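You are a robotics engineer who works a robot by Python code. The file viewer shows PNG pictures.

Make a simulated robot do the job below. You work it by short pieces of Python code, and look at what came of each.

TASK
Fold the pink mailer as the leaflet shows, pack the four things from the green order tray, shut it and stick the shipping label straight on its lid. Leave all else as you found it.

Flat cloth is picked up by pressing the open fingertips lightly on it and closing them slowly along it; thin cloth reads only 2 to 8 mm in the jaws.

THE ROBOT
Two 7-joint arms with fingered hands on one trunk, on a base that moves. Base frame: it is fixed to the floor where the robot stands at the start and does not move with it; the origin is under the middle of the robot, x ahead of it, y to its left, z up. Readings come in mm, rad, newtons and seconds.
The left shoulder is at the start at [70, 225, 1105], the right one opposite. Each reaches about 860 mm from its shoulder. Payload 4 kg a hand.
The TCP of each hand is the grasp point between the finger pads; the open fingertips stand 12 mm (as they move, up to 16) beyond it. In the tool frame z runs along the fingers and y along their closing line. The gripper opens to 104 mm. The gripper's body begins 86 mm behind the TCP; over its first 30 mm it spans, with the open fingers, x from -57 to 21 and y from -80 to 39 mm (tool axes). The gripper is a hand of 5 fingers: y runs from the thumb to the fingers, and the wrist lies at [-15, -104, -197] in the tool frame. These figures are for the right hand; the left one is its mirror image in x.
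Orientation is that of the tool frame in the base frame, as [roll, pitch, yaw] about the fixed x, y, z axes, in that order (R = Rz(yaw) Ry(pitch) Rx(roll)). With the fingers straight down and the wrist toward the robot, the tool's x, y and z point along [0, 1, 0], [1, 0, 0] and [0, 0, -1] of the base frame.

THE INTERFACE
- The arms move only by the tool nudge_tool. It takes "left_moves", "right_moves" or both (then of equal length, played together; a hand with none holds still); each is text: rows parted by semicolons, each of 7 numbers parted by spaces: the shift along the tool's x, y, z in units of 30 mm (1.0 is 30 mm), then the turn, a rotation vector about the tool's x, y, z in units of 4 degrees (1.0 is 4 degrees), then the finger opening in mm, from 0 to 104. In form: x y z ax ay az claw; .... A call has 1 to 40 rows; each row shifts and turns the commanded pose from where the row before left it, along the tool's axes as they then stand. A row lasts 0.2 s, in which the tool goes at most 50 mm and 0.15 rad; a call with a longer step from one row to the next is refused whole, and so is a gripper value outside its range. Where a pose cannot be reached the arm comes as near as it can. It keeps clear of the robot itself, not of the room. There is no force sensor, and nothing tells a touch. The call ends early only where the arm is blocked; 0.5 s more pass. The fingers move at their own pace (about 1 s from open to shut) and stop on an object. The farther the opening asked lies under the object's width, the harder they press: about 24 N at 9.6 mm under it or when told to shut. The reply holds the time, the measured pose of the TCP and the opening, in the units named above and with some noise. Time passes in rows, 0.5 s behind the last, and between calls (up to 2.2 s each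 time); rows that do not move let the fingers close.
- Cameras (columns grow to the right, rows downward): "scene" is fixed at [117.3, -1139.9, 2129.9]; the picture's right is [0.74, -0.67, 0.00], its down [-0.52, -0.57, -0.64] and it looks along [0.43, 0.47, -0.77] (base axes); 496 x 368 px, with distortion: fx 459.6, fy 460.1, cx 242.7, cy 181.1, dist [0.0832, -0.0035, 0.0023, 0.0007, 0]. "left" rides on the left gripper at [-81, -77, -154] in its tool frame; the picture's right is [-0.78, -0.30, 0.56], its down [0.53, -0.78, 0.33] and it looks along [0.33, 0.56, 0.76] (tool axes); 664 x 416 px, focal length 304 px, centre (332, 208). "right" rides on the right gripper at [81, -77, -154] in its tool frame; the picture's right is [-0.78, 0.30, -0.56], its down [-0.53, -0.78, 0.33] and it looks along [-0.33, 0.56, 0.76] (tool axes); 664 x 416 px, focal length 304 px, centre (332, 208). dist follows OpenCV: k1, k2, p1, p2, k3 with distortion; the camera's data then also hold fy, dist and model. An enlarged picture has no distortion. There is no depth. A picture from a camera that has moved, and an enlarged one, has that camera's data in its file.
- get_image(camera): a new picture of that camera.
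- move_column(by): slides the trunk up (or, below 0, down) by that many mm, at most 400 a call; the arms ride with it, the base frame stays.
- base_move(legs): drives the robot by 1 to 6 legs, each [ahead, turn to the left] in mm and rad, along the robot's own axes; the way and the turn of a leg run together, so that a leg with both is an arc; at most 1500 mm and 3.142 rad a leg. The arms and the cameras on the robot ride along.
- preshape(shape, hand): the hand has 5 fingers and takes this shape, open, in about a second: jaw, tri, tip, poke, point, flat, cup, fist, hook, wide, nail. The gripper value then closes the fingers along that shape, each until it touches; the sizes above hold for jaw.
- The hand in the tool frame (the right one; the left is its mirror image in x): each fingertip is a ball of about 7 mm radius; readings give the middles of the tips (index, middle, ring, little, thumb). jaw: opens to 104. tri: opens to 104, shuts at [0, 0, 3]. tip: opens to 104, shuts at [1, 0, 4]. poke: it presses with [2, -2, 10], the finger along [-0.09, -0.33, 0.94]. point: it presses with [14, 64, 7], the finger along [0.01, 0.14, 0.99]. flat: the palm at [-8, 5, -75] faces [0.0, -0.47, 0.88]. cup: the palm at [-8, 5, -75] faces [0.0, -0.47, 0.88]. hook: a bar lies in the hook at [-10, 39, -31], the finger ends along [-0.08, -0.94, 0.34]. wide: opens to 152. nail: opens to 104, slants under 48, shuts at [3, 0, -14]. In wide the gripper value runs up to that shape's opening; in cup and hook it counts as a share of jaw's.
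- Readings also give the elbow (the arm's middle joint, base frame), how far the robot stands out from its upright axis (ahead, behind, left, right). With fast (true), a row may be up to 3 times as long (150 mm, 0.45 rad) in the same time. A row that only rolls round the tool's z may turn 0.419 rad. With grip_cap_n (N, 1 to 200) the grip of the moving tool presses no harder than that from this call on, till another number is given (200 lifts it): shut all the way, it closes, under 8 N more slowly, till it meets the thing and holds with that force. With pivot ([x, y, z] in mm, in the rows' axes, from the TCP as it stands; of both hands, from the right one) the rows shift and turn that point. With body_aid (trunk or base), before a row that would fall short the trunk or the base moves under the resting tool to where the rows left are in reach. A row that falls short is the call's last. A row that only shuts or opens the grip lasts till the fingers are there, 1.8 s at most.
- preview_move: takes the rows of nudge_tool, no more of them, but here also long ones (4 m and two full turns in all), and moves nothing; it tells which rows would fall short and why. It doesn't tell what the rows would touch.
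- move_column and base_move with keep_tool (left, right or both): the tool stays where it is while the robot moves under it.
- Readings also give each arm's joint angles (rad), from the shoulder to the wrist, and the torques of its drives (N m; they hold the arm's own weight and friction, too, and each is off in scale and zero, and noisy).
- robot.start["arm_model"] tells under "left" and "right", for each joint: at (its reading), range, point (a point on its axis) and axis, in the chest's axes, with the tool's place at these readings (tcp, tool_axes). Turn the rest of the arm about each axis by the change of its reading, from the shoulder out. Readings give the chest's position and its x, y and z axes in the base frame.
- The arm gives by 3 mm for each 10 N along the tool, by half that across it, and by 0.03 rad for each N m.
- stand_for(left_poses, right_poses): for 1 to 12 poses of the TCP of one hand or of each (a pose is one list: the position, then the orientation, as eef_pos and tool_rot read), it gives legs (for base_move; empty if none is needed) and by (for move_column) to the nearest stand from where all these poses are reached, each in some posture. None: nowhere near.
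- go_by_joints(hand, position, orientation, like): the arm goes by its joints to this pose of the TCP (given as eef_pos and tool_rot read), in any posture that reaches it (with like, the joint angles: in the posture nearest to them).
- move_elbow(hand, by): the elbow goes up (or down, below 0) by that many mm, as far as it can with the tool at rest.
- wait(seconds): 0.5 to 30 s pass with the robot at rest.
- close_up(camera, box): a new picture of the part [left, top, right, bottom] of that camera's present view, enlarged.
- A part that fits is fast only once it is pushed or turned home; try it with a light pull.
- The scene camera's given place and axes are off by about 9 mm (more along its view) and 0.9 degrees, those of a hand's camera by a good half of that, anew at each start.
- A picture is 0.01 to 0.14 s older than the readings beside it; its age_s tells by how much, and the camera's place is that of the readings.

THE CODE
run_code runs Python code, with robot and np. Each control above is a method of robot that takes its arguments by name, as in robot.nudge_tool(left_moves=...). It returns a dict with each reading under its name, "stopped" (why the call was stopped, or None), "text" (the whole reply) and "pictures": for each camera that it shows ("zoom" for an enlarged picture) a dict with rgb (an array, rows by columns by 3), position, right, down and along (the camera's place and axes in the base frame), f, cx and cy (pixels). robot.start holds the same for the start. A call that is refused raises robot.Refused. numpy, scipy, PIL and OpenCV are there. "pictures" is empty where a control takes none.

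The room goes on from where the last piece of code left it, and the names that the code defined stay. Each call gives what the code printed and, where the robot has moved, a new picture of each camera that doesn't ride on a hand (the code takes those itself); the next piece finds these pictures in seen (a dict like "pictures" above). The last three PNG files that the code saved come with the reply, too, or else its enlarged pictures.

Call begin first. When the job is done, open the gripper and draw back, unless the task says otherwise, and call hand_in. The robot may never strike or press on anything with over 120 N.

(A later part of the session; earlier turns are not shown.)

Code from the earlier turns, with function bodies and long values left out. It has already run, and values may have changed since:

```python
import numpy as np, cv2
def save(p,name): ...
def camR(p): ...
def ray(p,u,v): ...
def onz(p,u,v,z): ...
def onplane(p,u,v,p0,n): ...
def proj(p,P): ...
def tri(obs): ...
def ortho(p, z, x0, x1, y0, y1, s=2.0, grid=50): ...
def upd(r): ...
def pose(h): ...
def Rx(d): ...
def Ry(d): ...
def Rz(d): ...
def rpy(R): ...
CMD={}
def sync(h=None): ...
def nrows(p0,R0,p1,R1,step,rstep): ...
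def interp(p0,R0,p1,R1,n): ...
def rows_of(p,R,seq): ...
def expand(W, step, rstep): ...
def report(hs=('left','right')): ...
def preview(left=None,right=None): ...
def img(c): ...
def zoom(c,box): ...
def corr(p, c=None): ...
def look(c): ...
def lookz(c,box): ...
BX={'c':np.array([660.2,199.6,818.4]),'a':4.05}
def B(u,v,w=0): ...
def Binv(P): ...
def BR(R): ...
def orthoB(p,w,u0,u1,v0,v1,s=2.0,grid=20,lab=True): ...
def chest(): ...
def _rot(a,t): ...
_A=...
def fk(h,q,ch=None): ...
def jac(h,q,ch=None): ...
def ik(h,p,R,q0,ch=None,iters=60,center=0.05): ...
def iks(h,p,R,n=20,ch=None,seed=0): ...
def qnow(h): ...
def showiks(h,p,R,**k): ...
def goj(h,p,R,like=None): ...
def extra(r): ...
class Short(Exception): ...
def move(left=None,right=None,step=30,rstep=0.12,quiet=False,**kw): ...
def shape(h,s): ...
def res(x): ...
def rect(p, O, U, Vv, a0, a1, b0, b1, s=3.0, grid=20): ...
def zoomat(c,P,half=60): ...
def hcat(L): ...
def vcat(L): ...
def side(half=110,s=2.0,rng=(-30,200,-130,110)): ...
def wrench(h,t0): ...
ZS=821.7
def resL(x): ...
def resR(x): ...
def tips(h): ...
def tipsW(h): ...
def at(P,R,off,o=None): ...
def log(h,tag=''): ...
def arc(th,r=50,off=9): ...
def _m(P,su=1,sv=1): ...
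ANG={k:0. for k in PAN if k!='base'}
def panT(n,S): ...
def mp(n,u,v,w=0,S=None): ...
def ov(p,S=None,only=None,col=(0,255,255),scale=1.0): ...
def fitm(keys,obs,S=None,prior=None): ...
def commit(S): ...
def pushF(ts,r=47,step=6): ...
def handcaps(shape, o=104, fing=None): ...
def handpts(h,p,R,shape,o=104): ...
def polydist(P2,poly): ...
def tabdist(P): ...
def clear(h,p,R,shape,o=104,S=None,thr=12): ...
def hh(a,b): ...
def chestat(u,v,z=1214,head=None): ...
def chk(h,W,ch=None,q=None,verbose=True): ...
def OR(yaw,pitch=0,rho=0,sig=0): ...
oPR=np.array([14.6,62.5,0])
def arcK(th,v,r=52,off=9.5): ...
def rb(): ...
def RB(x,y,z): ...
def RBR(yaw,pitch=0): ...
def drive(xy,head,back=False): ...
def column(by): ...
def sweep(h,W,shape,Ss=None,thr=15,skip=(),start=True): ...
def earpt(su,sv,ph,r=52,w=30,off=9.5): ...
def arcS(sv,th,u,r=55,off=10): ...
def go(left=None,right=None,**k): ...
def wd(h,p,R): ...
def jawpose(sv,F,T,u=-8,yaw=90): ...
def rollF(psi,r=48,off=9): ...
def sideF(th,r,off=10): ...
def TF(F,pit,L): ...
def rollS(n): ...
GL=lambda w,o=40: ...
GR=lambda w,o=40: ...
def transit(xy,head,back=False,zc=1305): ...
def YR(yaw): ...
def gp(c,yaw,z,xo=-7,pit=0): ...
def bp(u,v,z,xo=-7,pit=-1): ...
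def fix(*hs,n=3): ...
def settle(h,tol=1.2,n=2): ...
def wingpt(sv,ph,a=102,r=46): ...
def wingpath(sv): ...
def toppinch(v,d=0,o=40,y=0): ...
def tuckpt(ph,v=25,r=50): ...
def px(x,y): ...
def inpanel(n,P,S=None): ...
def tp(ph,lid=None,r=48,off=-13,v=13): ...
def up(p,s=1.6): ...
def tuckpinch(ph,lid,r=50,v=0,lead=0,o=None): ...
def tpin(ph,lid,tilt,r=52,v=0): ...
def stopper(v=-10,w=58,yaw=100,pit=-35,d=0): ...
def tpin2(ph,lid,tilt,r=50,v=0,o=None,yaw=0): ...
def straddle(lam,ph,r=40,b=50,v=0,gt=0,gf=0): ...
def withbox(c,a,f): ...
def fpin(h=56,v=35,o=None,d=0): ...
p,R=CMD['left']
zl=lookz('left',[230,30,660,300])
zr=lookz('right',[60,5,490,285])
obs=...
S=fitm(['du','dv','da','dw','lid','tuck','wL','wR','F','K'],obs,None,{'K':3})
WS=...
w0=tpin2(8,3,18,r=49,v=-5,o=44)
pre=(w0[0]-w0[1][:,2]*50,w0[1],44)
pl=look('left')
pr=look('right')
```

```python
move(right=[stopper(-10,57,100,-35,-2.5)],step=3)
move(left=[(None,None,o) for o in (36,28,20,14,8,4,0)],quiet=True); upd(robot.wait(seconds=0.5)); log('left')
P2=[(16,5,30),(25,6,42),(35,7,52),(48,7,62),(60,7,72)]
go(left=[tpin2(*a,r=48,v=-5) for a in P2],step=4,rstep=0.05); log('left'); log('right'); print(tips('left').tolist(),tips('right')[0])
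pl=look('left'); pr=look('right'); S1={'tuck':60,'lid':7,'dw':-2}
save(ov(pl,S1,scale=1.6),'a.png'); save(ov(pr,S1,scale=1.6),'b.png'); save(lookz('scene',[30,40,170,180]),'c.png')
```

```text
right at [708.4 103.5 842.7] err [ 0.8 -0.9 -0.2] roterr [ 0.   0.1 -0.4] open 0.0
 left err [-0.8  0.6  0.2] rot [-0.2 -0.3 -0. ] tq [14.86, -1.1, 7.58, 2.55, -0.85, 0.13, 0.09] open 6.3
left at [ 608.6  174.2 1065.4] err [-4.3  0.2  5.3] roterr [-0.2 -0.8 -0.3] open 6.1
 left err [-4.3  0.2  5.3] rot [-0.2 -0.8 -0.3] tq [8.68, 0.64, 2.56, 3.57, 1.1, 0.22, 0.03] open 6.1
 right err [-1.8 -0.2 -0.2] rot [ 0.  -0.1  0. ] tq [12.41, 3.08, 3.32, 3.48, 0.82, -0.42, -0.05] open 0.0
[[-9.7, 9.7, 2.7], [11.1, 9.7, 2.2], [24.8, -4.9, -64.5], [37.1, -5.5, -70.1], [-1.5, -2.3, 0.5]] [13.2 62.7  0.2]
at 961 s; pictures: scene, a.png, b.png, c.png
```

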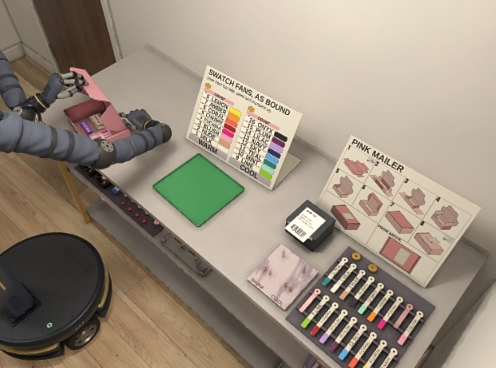

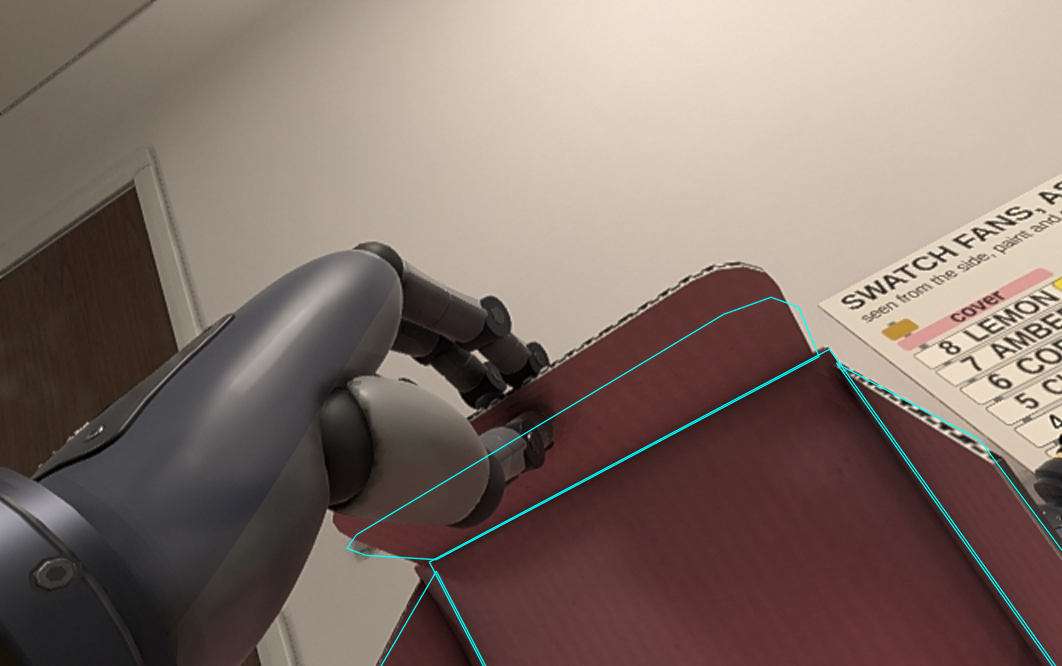

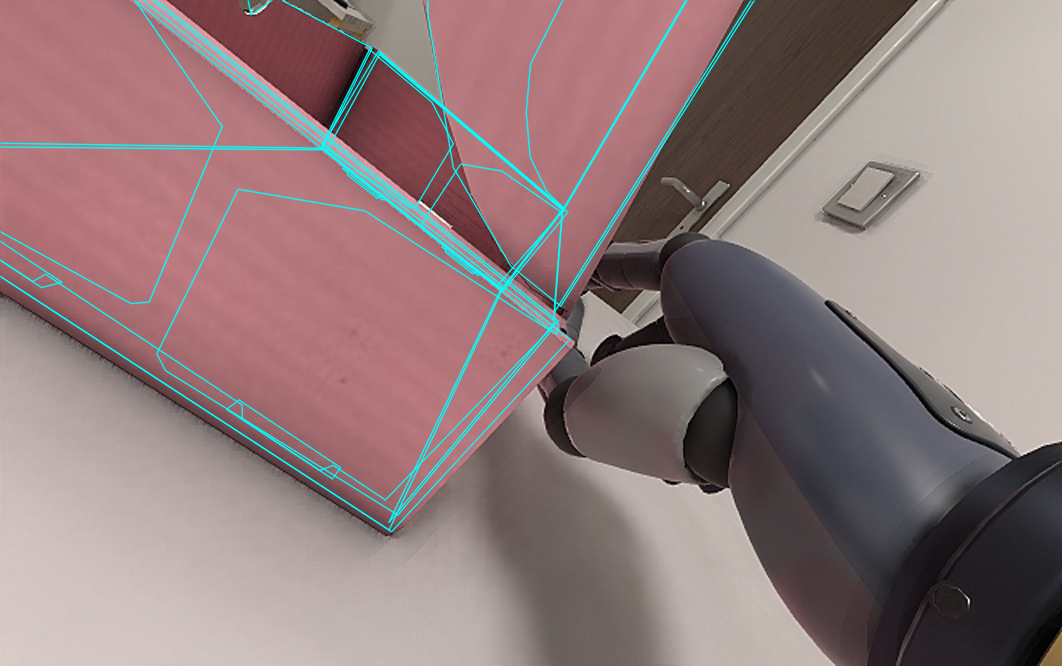

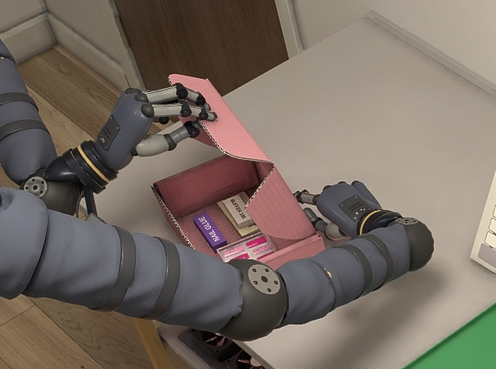

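```python
P2=[(72,6,78),(84,5,83),(96,4,86)]
go(left=[tpin2(*a,r=48,v=-5) for a in P2],step=4,rstep=0.05); log('left'); log('right'); print(tips('left').tolist(),tips('right')[0])
pl=look('left'); pr=look('right'); S1={'tuck':85,'lid':6,'dw':-2}
save(ov(pl,S1,scale=1.6),'a.png'); save(ov(pr,S1,scale=1.6),'b.png'); save(lookz('scene',[50,45,150,145]),'c.png')
```

```text
left at [ 614.6  171.1 1035. ] err [-3.2 -2.1  1.9] roterr [-0.3 -0.5 -0.4] open 7.0
 left err [-3.2 -2.1  1.9] rot [-0.3 -0.5 -0.4] tq [9.85, -0.19, 3.32, 4.64, 0.43, 0.2, -0.06] open 7.0
 right err [ 1.7 -0.9 -0.5] rot [ 0.   0.1 -0.1] tq [11.43, 2.69, 2.95, 3.73, 0.68, -0.9, -0.04] open 96.0
[[-6.1, 8.8, 2.1], [8.1, 8.1, 2.0], [24.8, -4.9, -64.5], [37.1, -5.5, -70.1], [-0.9, -5.5, 1.6]] [13.9 61.4 -0.3]
at 963 s; pictures: scene, a.png, b.png, c.png
```

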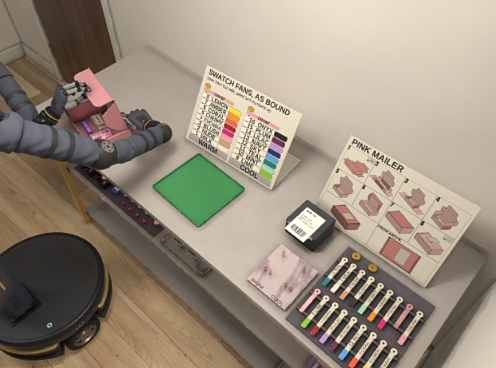

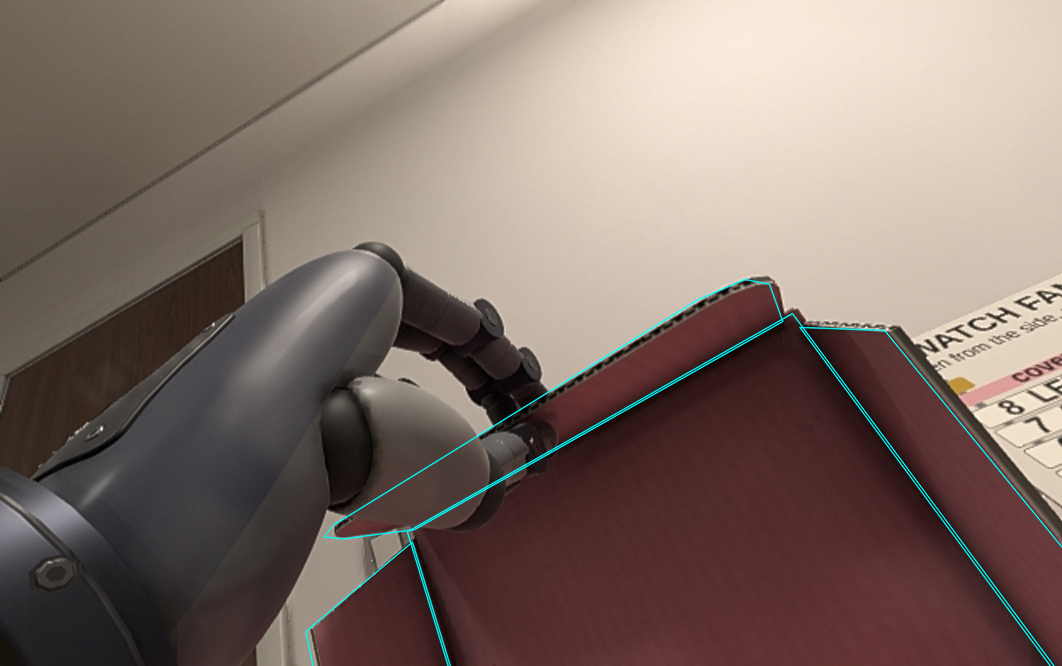

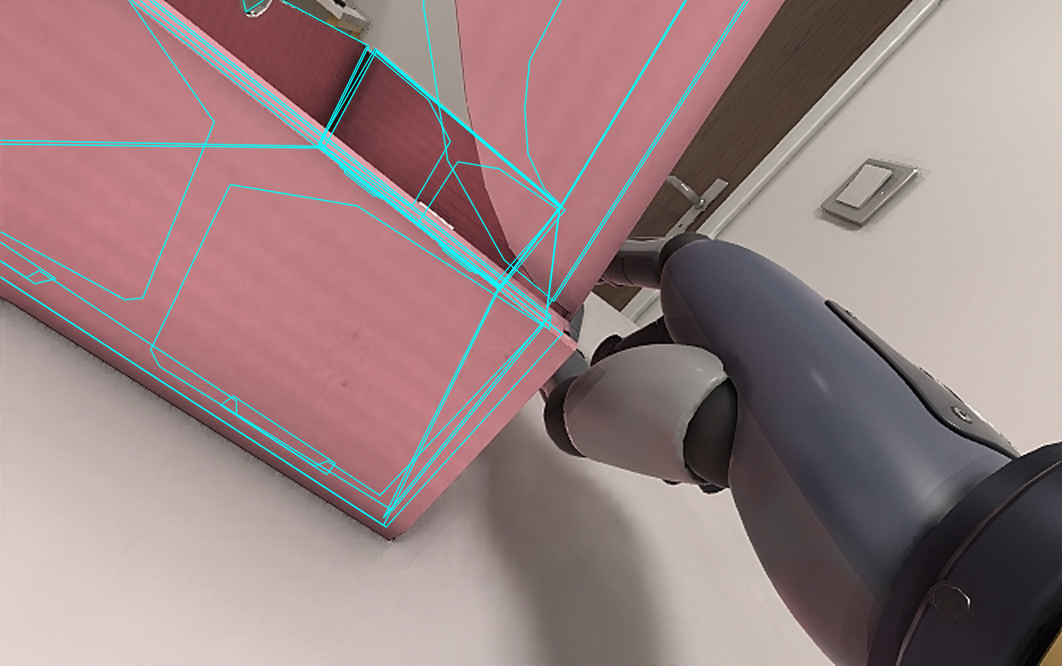

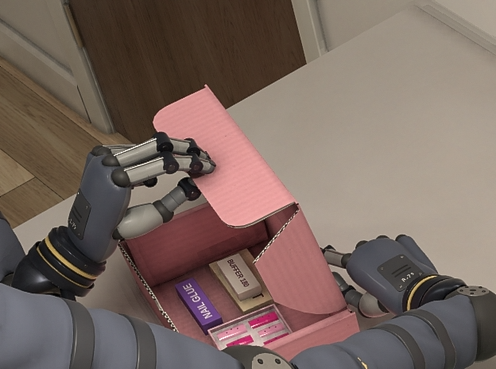

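```python
go(left=[tpin2(106,4,88,r=48,v=-5)],step=4,rstep=0.05); log('left')
pl=look('left'); save(ov(pl,{'tuck':97,'lid':5,'dw':-2},scale=1.6),'a.png')
go(left=[tpin2(*a,r=48,v=-5) for a in [(90,4,85),(78,4,80),(66,4,72)]],step=5,rstep=0.06); log('left')
move(left=[(None,None,o) for o in (10,20,30,44)],quiet=True)
move(left=[(CMD['left'][0]-CMD['left'][1][:,2]*60,None,44)],step=12)
ANG['tuck']=66; ANG['lid']=4
pl=look('left'); save(ov(pl,{'dw':-2},scale=1.6),'b.png'); save(lookz('scene',[50,45,150,145]),'c.png')
```

```text
left at [ 618.7  173.2 1026.9] err [-1.4  0.4  2. ] roterr [-0.3 -0.7 -0.4] open 5.9
 left err [-1.4  0.4  2. ] rot [-0.3 -0.7 -0.4] tq [7.83, 0.12, 2.91, 3.95, 0.96, 0.48, 0.01] open 5.9
left at [ 619.7  172.4 1058.7] err [ 0.  -0.5 -0. ] roterr [-0.  -0.1  0.2] open 5.7
 left err [ 0.  -0.5 -0. ] rot [-0.  -0.1  0.2] tq [9.8, 0.28, 5.16, 6.07, -1.16, -0.19, 0.07] open 5.7
left at [ 561.7  182.2 1076.5] err [-1.7 -0.2 -0.8] roterr [-0.  -0.2  0.2] open 42.5
at 970 s; pictures: scene, a.png, b.png, c.png
```

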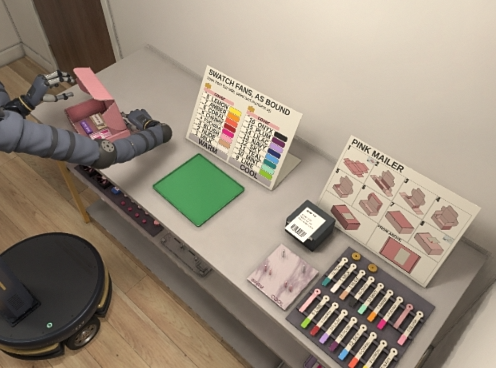

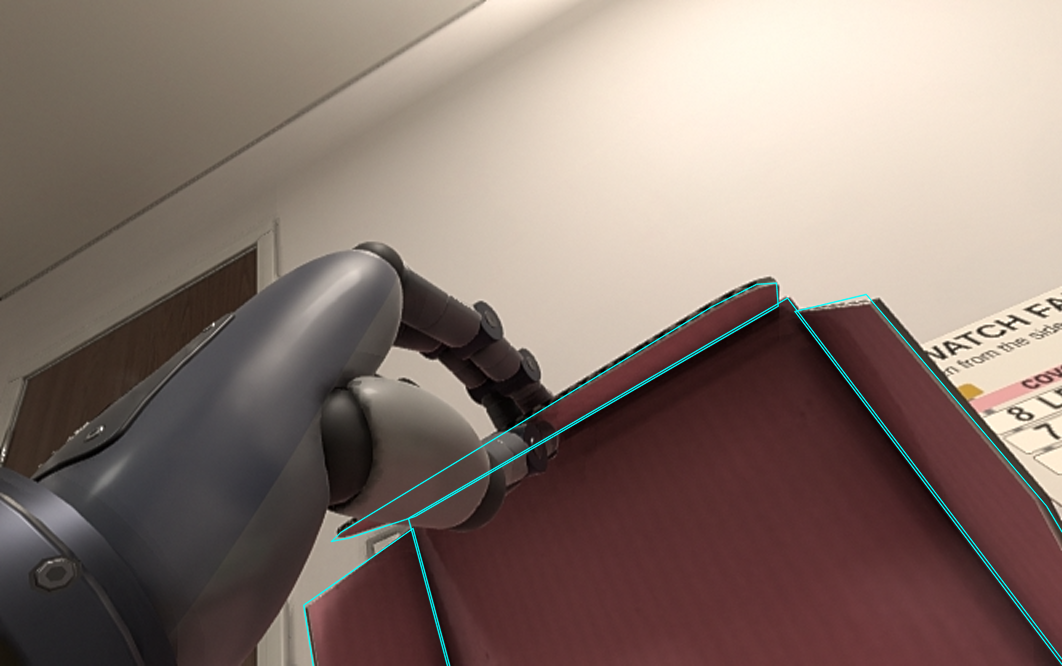

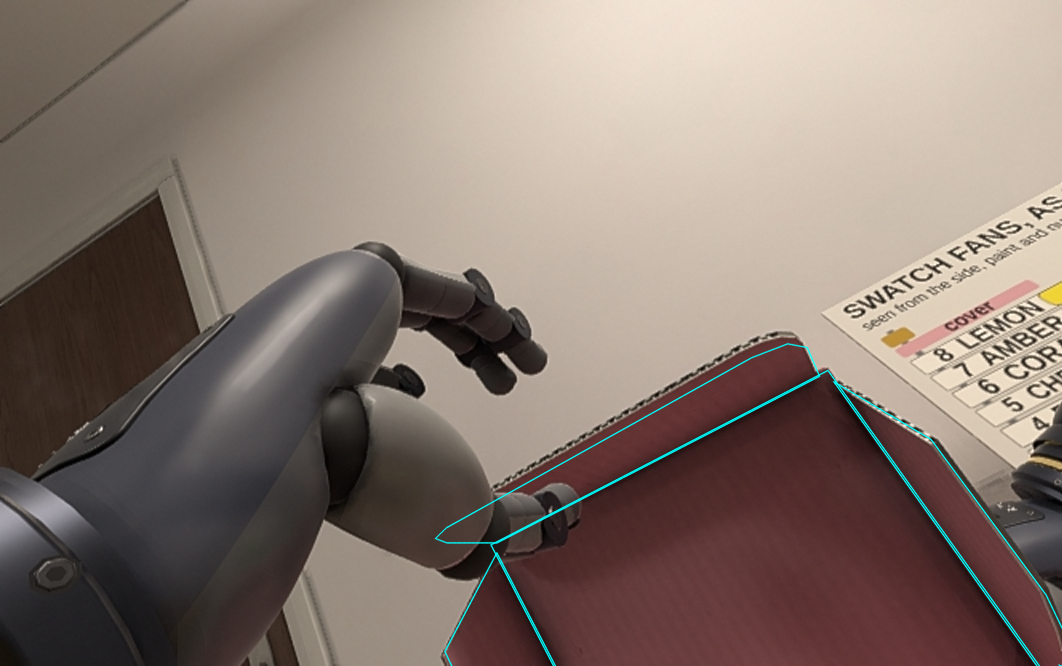

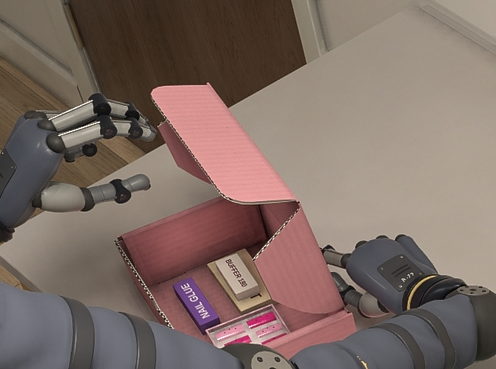

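```python
go(left=[(B(-70,90,300),OR(-25,-45),44),(B(-40,215,290),OR(-60,-18),44)],step=30)
shape('left','jaw')
zl=lookz('left',[230,30,660,300]); pr=look('right')
save(up(zl),'a.png'); save(up(pr),'b.png')
```

```text
left at [ 609.1  398.9 1111.1] err [ 2.2  0.7 -0.6] roterr [0.2 0.1 0.2] open 42.7
left jaw 97.8 [[-5.9, 54.9, 3.7], [11.1, 58.4, 4.0], [28.6, 53.7, 2.2], [43.6, 49.3, -14.8], [0.2, -59.4, 2.0]]
at 974 s; pictures: scene, a.png, b.png
```

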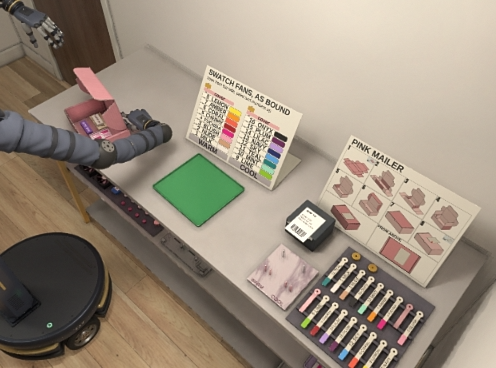

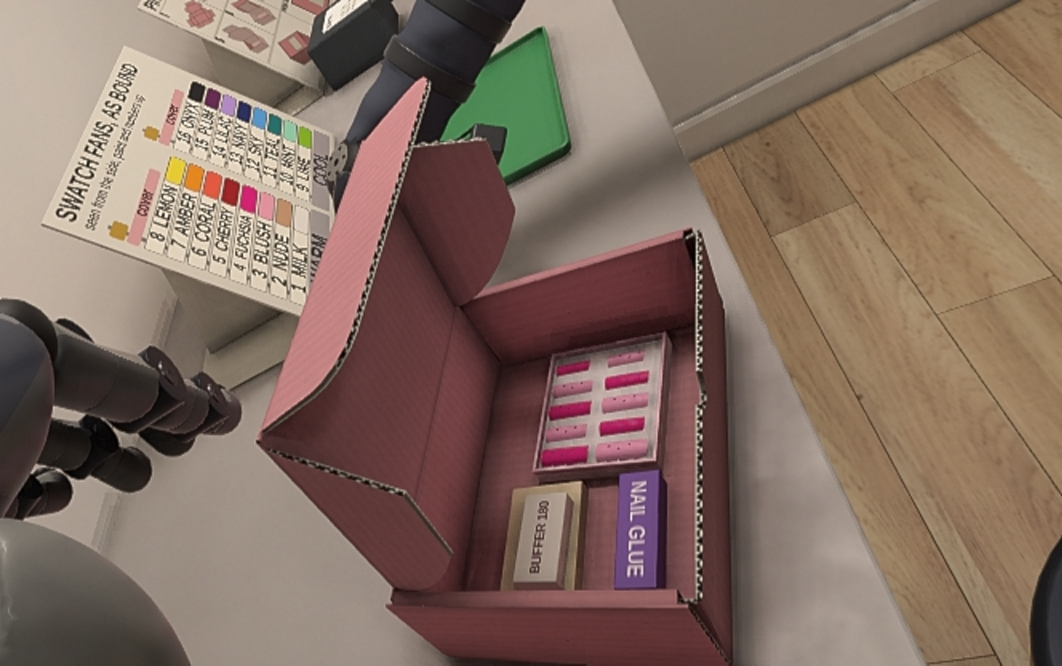

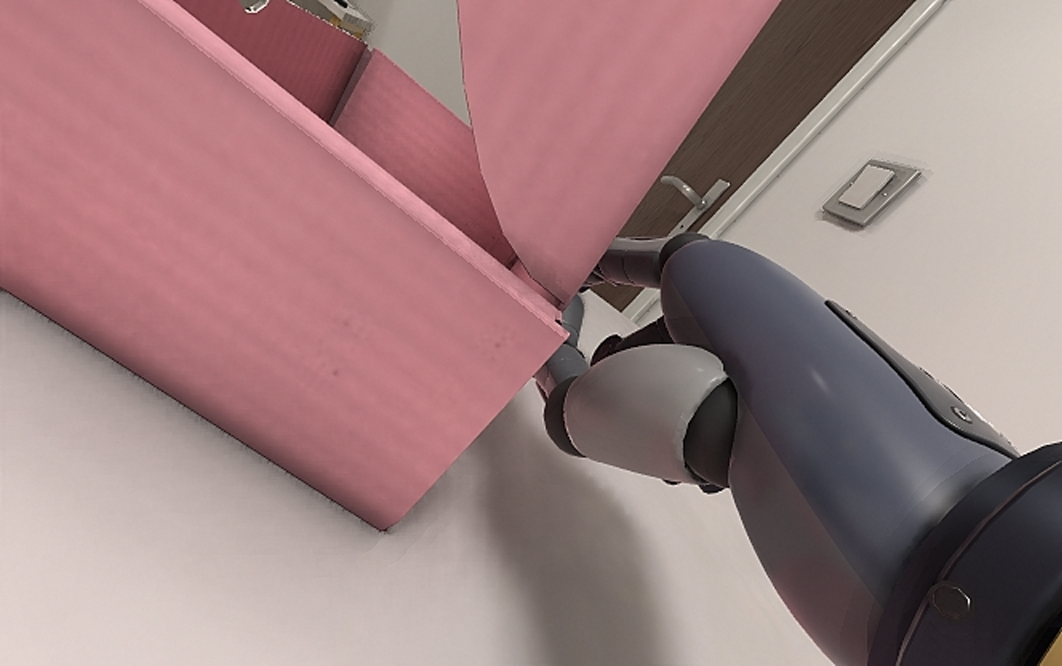

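```python
obs=[(zl,'lid',(299,109.5,-1.5),px(259,441)),(zl,'base',(76,-112.5,0),px(500,364)),(zl,'F',(-149.5,-118,-1.5),px(695,231)),(zl,'F',(-149.5,118,-1.5),px(698,600)),
 (zl,'wL',(272,173.5,-1.5),px(405,492)),(zl,'wL',(215,173.5,-1.5),px(451,552)),(zl,'wR',(272,-173.5,0),px(484,141)),(zl,'wR',(215,-173.5,0),px(514,208)),(zl,'lid',(150,-109.5,0),px(457,307)),(zl,'tuck',(364,-90,-1.5),px(427,79)),(zl,'oL',(78,196,-3),px(387,606)),
 (pr,'base',(78,-124,-3),px(386,531)),(pr,'oR',(78,-196,-3),px(569,336)),(pr,'F',(-149.5,118,0),px(368,47))]
S=fitm(['du','dv','da','dw','lid','tuck','wL','wR','F','K'],obs,{'dw':-2},{'K':2,'dw':3})
save(ov(zl,S,scale=1.6),'a.png'); save(ov(pr,S,scale=1.6),'b.png')
print(inpanel('base',tipsW('right')[0],S))
```

```text
{'du': -0.6, 'dv': -0.7, 'da': 0.5, 'dw': -1.8, 'lid': 4.7, 'tuck': 62.0, 'wL': 78.9, 'wR': 83.3, 'F': 88.3, 'K': 91.5} res mm [-0.1  0.3 -1.2  1.7  0.3 -0.3 -1.1 -0.8 -0.5 -0.6  1.5  1.   0.  -2.5  1.2  2.4 -0.5  1.2 -0.9  1.2 -0.7 -0.2 -2.7  2.5 -0.1 -1.6  1.2 -2.6]
[ 87.2 -10.2  58.5]
at 974 s; pictures: a.png, b.png
```

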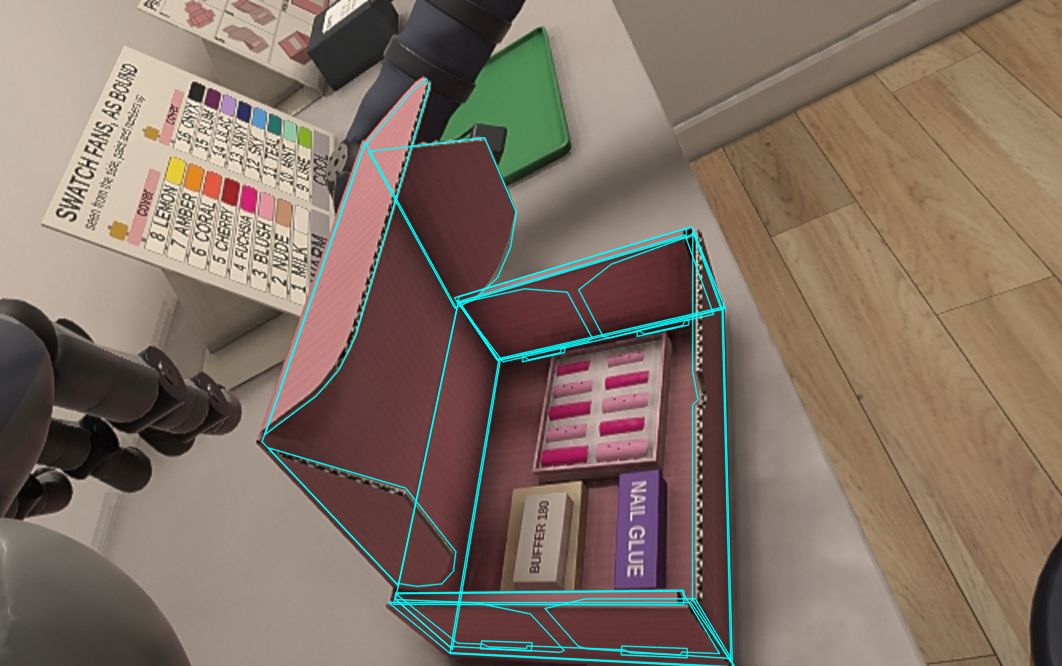

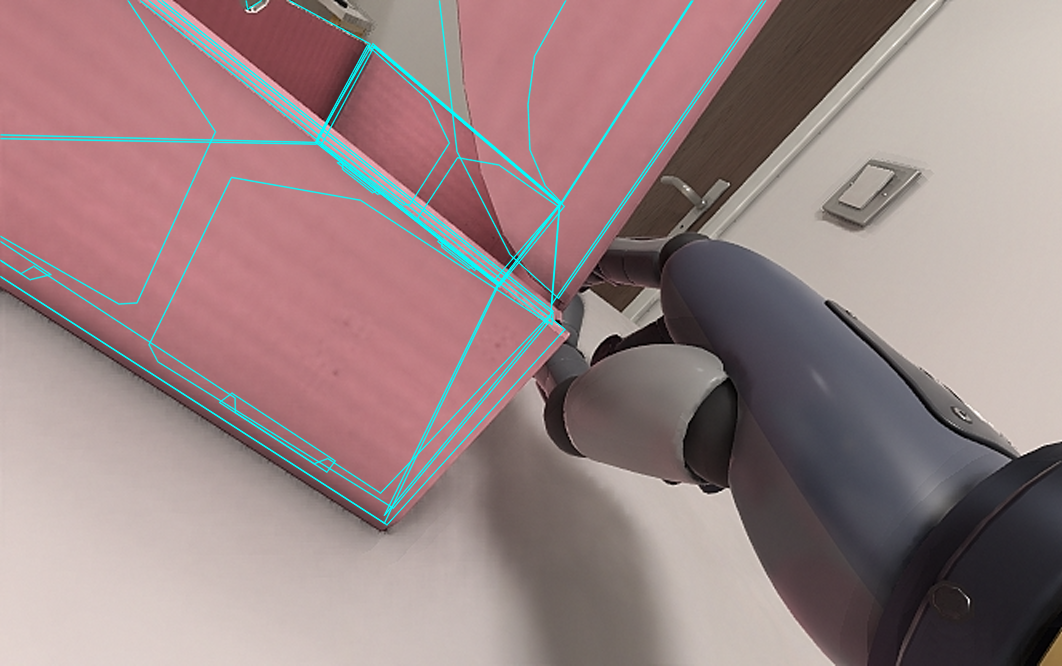

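```python
commit(S)
def strad(lam,ph,r=42,o=60,v=-5,gt=0,gf=0,pmax=10):
    S={'tuck':ph,'lid':lam-(ANG['K']-90)}
    T=mp('tuck',299+r,v,-10.5-gt,S); L=o+15
    nT=-inpanel('lid',T,S)[2]; s=np.clip((10.5+gf-nT)/L,-1,1)
    pit=min(pmax,(90-lam)-np.degrees(np.arcsin(s)))
    R=OR(0,pit); return (T-R@np.array([0,-(o/2+7.5),2.]),R,o)
def SS(lam,ph): return {'tuck':ph,'lid':lam-(ANG['K']-90)}
PC=[(6.2,62),(12,65),(18,68),(24,73),(30,81),(36,90),(42,98),(48,105),(55,108),(62,108),(68,108),(74,104)]
WC=[strad(*a) for a in PC]
w=WC[0]; pre=[(B(-20,120,345),OR(-30,-5),60),(w[0]+np.array([0,0,70]),w[1],60),(w[0]+np.array([0,0,12]),w[1],60)]
sweep('left',pre+WC,'jaw',[{}]*3+[SS(*a) for a in PC],thr=10)
pr_,Rr_=pose('right')
for a,w in zip(PC,WC):
    Sx=SS(*a); print(a,Binv(w[0]).round(0),'fing',inpanel('lid',w[0]+w[1]@np.array([0,37.5,4]),Sx).round(1),'tip',Binv(mp('tuck',366,0,-3,Sx)).round(1),hh((w[0],w[1],'jaw',60),(pr_,Rr_,'point',0)),round(wd('left',w[0],w[1])))
print('F top inner',Binv(mp('F',-149.5,30,0)))
print(preview(left=pre+WC))
```

```text
0 
1 
2 
3 tuck/th2:0
4 tuck/th2:0
5 tuck/th2:0
6 tuck/th2:0
7 tuck/th2:0 lid/f1_2:7 lid/f0_2:8
8 lid/f1_2:-0 tuck/th2:0 lid/f0_2:1 lid/f2_2:3 lid/f1_1:6 lid/f0_1:6 lid/f2_1:8
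9 lid/f1_2:-0 tuck/th2:0 lid/f0_2:0 lid/f2_2:2 lid/f1_1:5 lid/f0_1:6 lid/f2_1:8
10 lid/f1_2:-0 tuck/th2:0 lid/f0_2:0 lid/f2_2:2 lid/f1_1:5 lid/f0_1:6 lid/f2_1:8 tuck/th1:9
11 lid/f1_2:-0 tuck/th2:0 lid/f0_2:0 lid/f2_2:2 lid/f1_1:5 lid/f0_1:6 lid/f2_1:8 tuck/th1:8
12 lid/f1_2:-0 tuck/th2:0 lid/f0_2:0 lid/f2_2:2 lid/f1_1:5 lid/f0_1:6 lid/f2_1:8 tuck/th1:8
13 lid/f1_2:-0 lid/f0_2:0 tuck/th2:0 lid/f2_2:2 lid/f1_1:5 lid/f0_1:6 F/th2:8 lid/f2_1:8 tuck/th1:8
14 F/th2:-5 lid/f1_2:-0 lid/f0_2:0 tuck/th2:0 lid/f2_2:2 lid/f1_1:5 lid/f0_1:6 F/th1:7 lid/f2_1:8
(6.2, 62) [ 61.  -5. 240.] fing [304.5  -5.  -39.7] tip [ -2.4  -0.  247.3] f0_2-palm:122 458
(12, 65) [ 43.  -5. 232.] fing [295.6  -5.  -35.6] tip [-20.7   0.  235.2] f0_2-palm:118 441
(18, 68) [ 25.  -5. 222.] fing [286.8  -5.  -30.7] tip [-37.6   0.  220.9] f0_2-palm:113 425
(24, 73) [  9.  -5. 208.] fing [277.   -5.  -24.5] tip [-52.3   0.  202.4] f0_2-palm:109 411
(30, 81) [ -5.  -5. 191.] fing [265.5  -5.  -17. ] tip [-62.8   0.  179.4] f0_2-f0_0:101 401
(36, 90) [-15.  -5. 171.] fing [253.4  -5.   -9.4] tip [-68.    0.  155.2] f0_2-f0_0:92 396
(42, 98) [-22.  -5. 157.] fing [248.   -5.   -9.1] tip [-69.4   0.  133.1] f0_2-f0_0:89 375
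(48, 105) [-26.  -5. 143.] fing [242.9  -5.   -9.1] tip [-68.1   0.  113.2] f0_2-f0_0:86 362
(55, 108) [-32.  -5. 129.] fing [240.5  -5.   -9.1] tip [-68.7  -0.   94.3] f0_2-f0_0:85 352
(62, 108) [-38.  -5. 115.] fing [240.5  -5.   -9.1] tip [-70.3   0.   76.6] f0_2-f0_0:88 349
(68, 108) [-42.  -5. 103.] fing [240.5  -5.   -9.1] tip [-70.    0.   61.4] f0_2-f0_1:88 354
(74, 104) [-47.  -5.  91.] fing [243.7  -5.   -9.1] tip [-72.7  -0.   46.4] f0_2-f0_1:92 363
F top inner [-78.4  30.   71.7]
left hand would fall short: row 1, 2, 3, 4, 5, 6, 7, 8, 9, 10, 11, 12, 13, 14, 15 (row 1: joint 6, 7 at its end (1 is at the shoulder); short by 10.0 mm and 0.052 rad; another posture of the arm reaches the last pose; with body_aid the robot looks for a place from which the rows are in reach)
left fingertips at the last pose, as now bent (base frame): [[609.0, 168.0, 935.0], [617.0, 184.0, 937.0], [618.0, 201.0, 941.0], [608.0, 218.0, 956.0], [511.0, 190.0, 881.0]]
at 976 s; pictures: scene
```

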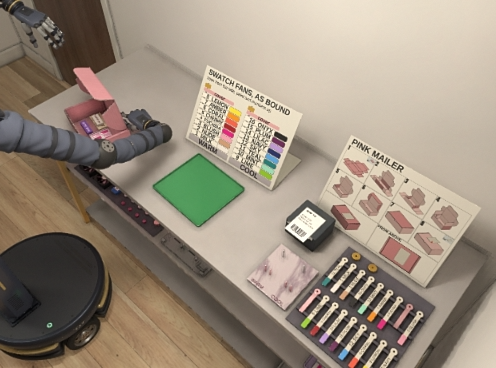

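```python
print(qnow('left').round(2).tolist(), _A['left'][5].round(2).tolist())
for w in (pre[1],WC[4],WC[-1]): print('--'); showiks('left',w[0],w[1])
print(chk('left',pre+WC,q=np.array([1.5,0.3,-1.7,1.7,1.2,-1.4,1.2])))
```

```text
[2.05, 1.14, -2.3, 1.82, -0.46, 0.7, 1.81] [[-1.15, 2.97], [-0.4, 2.57], [-2.57, 2.57], [0.03, 2.51], [-2.86, 2.86], [-2.01, 2.01], [-3.0, 3.0]]
--
   [1.79, 0.3, -1.72, 1.68, -1.81, 1.27, -1.96] margin 0.71 elbow [ 489.  477. 1372.]
   [1.46, 0.29, -1.32, 1.68, 1.07, -1.58, 1.06] margin 0.43 elbow [ 496.  473. 1276.]
--
   [1.55, 0.37, -1.8, 1.92, -2.15, 1.26, -1.71] margin 0.60 elbow [ 487.  499. 1294.]
   [1.35, 0.39, -1.58, 1.92, 0.89, -1.42, 1.31] margin 0.59 elbow [ 477.  505. 1236.]
   [0.9, 0.29, -1.09, 1.92, 0.58, -1.73, 0.97] margin 0.28 elbow [ 432.  469. 1112.]
--
   [-0.18, 0.18, -0.72, 2.06, -0.61, -0.82, 0.67] margin 0.45 elbow [136. 410. 981.]
   [0.27, 0.48, -1.22, 2.06, -0.62, -1.14, 1.21] margin 0.45 elbow [ 258.  511. 1017.]
   [0.15, 0.43, -1.09, 2.06, 2.51, 1.07, -2.04] margin 0.36 elbow [ 228.  494. 1003.]
   [1.57, 0.98, -1.41, 2.13, 1.36, -1.03, 0.45] e 0.0 m 0.38 elbowB [-321.  424.  488.]
   [1.73, 0.31, -1.65, 1.68, 1.29, -1.32, 1.17] e 0.0 m 0.68 elbowB [-165.  278.  534.]
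   [1.59, 0.31, -1.65, 1.68, 1.14, -1.3, 1.19] e 0.0 m 0.71 elbowB [-161.  279.  489.]
   [1.55, 0.31, -1.64, 1.68, 1.11, -1.3, 1.19] e 0.0 m 0.71 elbowB [-161.  279.  477.]
   [1.54, 0.34, -1.66, 1.75, 1.08, -1.31, 1.25] e 0.0 m 0.69 elbowB [-165.  286.  473.]
   [1.52, 0.36, -1.67, 1.82, 1.04, -1.32, 1.3] e 0.0 m 0.69 elbowB [-169.  292.  467.]
   [1.49, 0.38, -1.68, 1.88, 1.0, -1.33, 1.34] e 0.0 m 0.64 elbowB [-173.  297.  457.]
   [1.44, 0.39, -1.69, 1.92, 0.94, -1.34, 1.37] e 0.0 m 0.60 elbowB [-177.  300.  442.]
   [1.38, 0.4, -1.69, 1.94, 0.87, -1.35, 1.39] e 0.0 m 0.58 elbowB [-182.  302.  424.]
   [1.28, 0.43, -1.68, 2.02, 0.65, -1.38, 1.45] e 0.0 m 0.49 elbowB [-194.  308.  394.]
   [1.15, 0.45, -1.65, 2.07, 0.42, -1.42, 1.46] e 0.0 m 0.44 elbowB [-213.  311.  357.]
   [0.93, 0.48, -1.56, 2.11, 0.14, -1.45, 1.4] e 0.0 m 0.41 elbowB [-248.  310.  305.]
   [0.65, 0.49, -1.41, 2.12, -0.16, -1.4, 1.26] e 0.0 m 0.40 elbowB [-306.  299.  247.]
   [0.41, 0.48, -1.27, 2.1, -0.4, -1.27, 1.17] e 0.0 m 0.41 elbowB [-362.  281.  210.]
   [0.24, 0.47, -1.19, 2.06, -0.62, -1.12, 1.19] e 0.0 m 0.45 elbowB [-407.  267.  191.]
0.379986133298269
at 976 s; pictures: none, as the robot has not moved
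```

```python
pf=(B(-70,290,370),OR(-55,-15),60)
go(left=[pf],step=30)
goj('left',pf[0],pf[1],like=[1.5,1.2,-1.3,2.2,1.6,-0.8,0.0])
print(preview(left=pre+WC))
```

```text
left at [ 587.2  476.1 1190.8] err [ 0.7 -0.2 -0.9] roterr [ 0.1 -0.  -0.2] open 58.1
left at [ 587.6  475.6 1191.5] err [ 1.1 -0.7 -0.2] roterr [ 0.1 -0.1 -0. ] open 62.6
[0.82, 1.23, -0.48, 1.79, 2.05, -1.31, -0.78] [250.6, 687.8, 1241.2]
every row is in reach
left fingertips at the last pose, as now bent (base frame): [[595.0, 170.0, 928.0], [598.0, 187.0, 928.0], [599.0, 204.0, 932.0], [598.0, 218.0, 943.0], [531.0, 187.0, 892.0]]
at 984 s; pictures: scene
```

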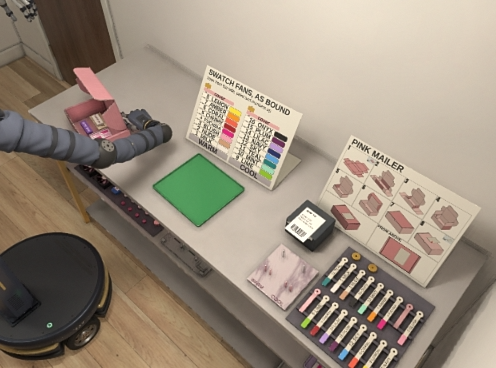

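```python
move(left=pre,step=25); settle('left')
move(left=WC[:4],step=5,rstep=0.05); log('left'); log('right')
pl=look('left'); pr=look('right'); S1={**SS(*PC[3]),'dw':-2}
save(ov(pl,S1,scale=1.6),'a.png'); save(ov(pr,S1,scale=1.6),'b.png'); save(lookz('scene',[50,55,150,155]),'c.png')
```

```text
left at [ 669.1  164.6 1075.1] err [-0.   0.3  0.9] roterr [ 0.  -0.2  0. ] open 62.6
settled left [-0.   0.3  1.1]
left at [ 617.1  172.  1030.2] err [-0.7 -0.6  0.1] roterr [ 0.  -0.1  0. ] open 60.8
 left err [-0.7 -0.6  0.1] rot [ 0.  -0.1  0. ] tq [13.14, -0.74, 5.5, 5.18, -0.17, 0.26, 0.07] open 60.8
 right err [0.9 0.5 0. ] rot [-0.  -0.   0.1] tq [12.15, 3.45, 3.42, 3.42, 0.85, -0.39, -0.05] open 95.8
at 993 s; pictures: scene, a.png, b.png, c.png
```

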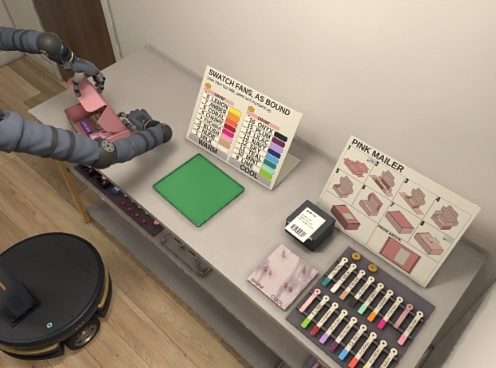

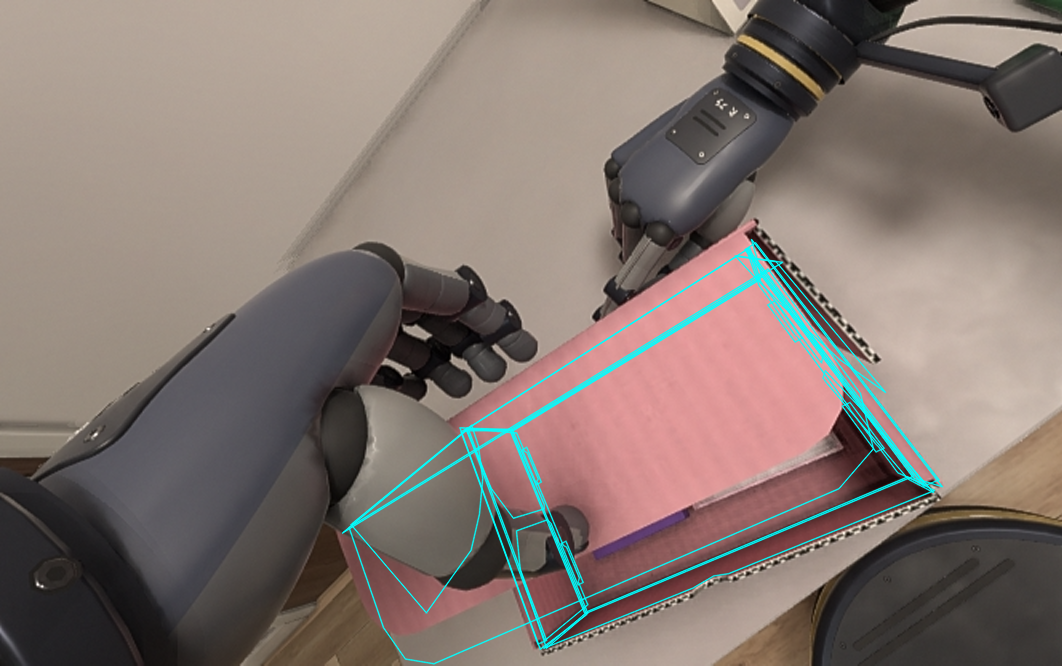

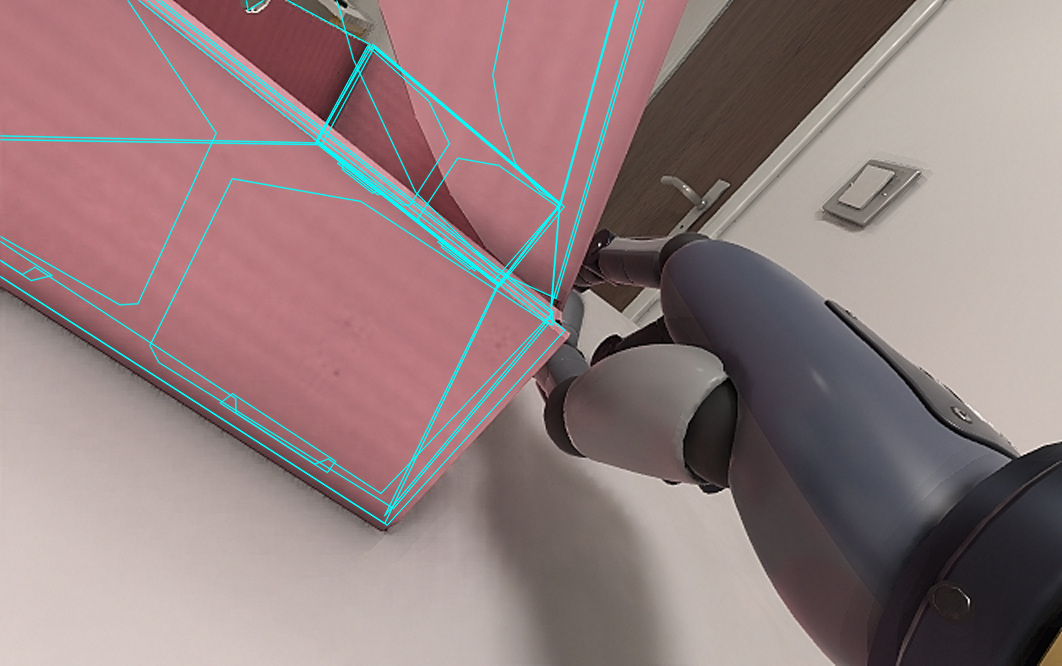

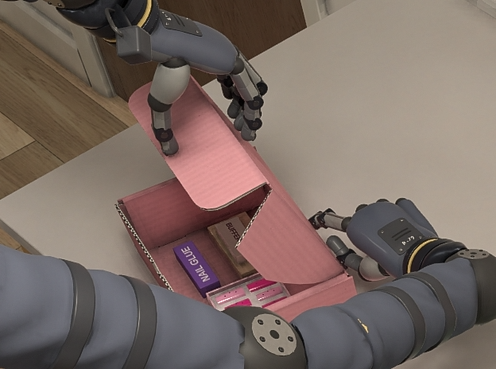

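```python
obs=[(pl,'lid',(299,-109.5,-3),px(751,222)),(pl,'wR',(272,-173.5,-1.5),px(878,360)),(pl,'tuck',(366,-85,-3),px(812,455)),(pl,'tuck',(366,85,-3),px(405,636)),(pl,'lid',(299,109.5,-3),px(338,505))]
S=fitm(['lid','tuck','wR'],obs[:4],{'dw':-2,'lid':20,'tuck':72},{'wR':3}); S['dw']=-2
print([inpanel('tuck',tipsW('left')[4],S)],[inpanel('lid',t,S) for t in tipsW('left')[:3]])
save(ov(pl,S,scale=1.6),'a.png'); save(lookz('right',[240,90,400,230]),'b.png'); save(lookz('scene',[72,80,132,125]),'c.png')
```

```text
{'lid': 17.1, 'tuck': 76.2, 'wR': 81.9} res mm [ 0.1 -1.4  0.7  1.2 -0.2 -1.9  0.7  1.5]
[array([356.5,  -5.8,  -5.8])] [array([281.8, -11.9, -12.4]), array([281.1,   4.6, -13.2]), array([284.3,  21.9, -14.8])]
at 993 s; pictures: a.png, b.png, c.png
```

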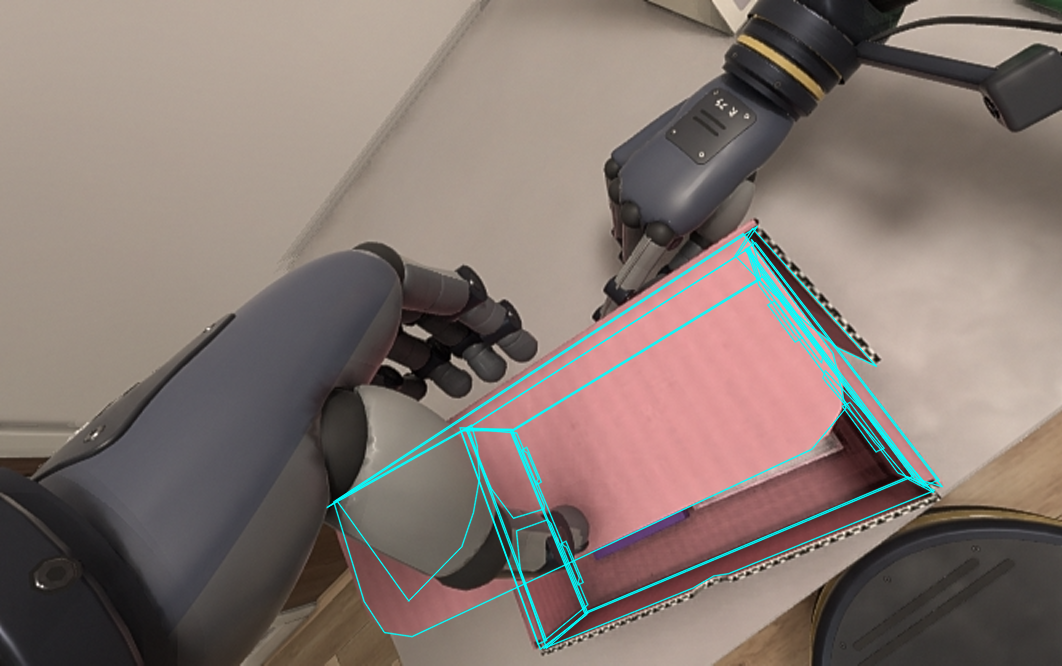

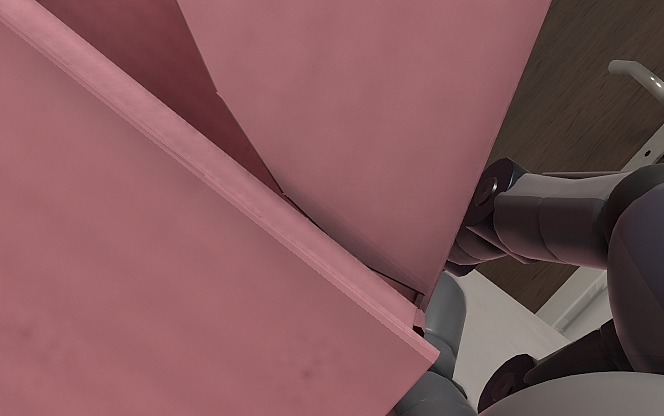

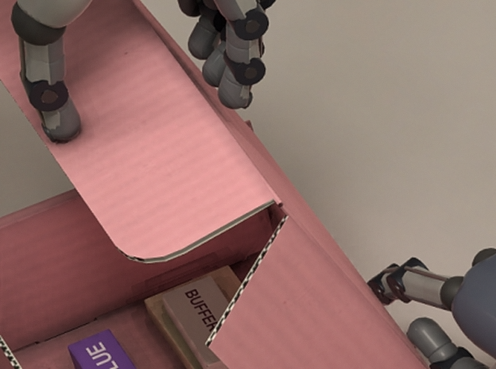

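```python
PC=[(21,76,54),(25,78,50),(30,82,46),(36,90,44)]
WC=[strad(a,b,r=r,pmax=18) for a,b,r in PC]
print(Binv(CMD['left'][0]),[Binv(w[0]) for w in WC])
go(left=WC[:3],step=4,rstep=0.04); log('left'); log('right')
pl=look('left'); pr=look('right'); S1={**SS(*PC[2][:2]),'dw':-2}
save(ov(pl,S1,scale=1.6),'a.png'); save(ov(pr,S1,scale=1.6),'b.png'); save(lookz('scene',[50,60,150,150]),'c.png')
```

```text
[  8.9  -5.  208.4] [array([  3.5,  -5. , 205.9]), array([ -2.2,  -5. , 197.1]), array([ -8.8,  -5. , 185.9]), array([-16.4,  -5. , 171.4])]
left at [ 602.1  174.9 1012.3] err [ 1.8 -0.5  4.7] roterr [-0.2  0.1 -0.2] open 57.9
 left err [ 1.8 -0.5  4.7] rot [-0.2  0.1 -0.2] tq [10.23, -0.26, 3.88, 4.76, 0.15, 0.1, 0.11] open 57.9
 right err [ 0.1 -0.9 -0.2] rot [-0.  -0.   0.1] tq [12.17, 3.96, 3.54, 3.58, 0.82, -0.45, -0.06] open 95.8
at 995 s; pictures: scene, a.png, b.png, c.png
```

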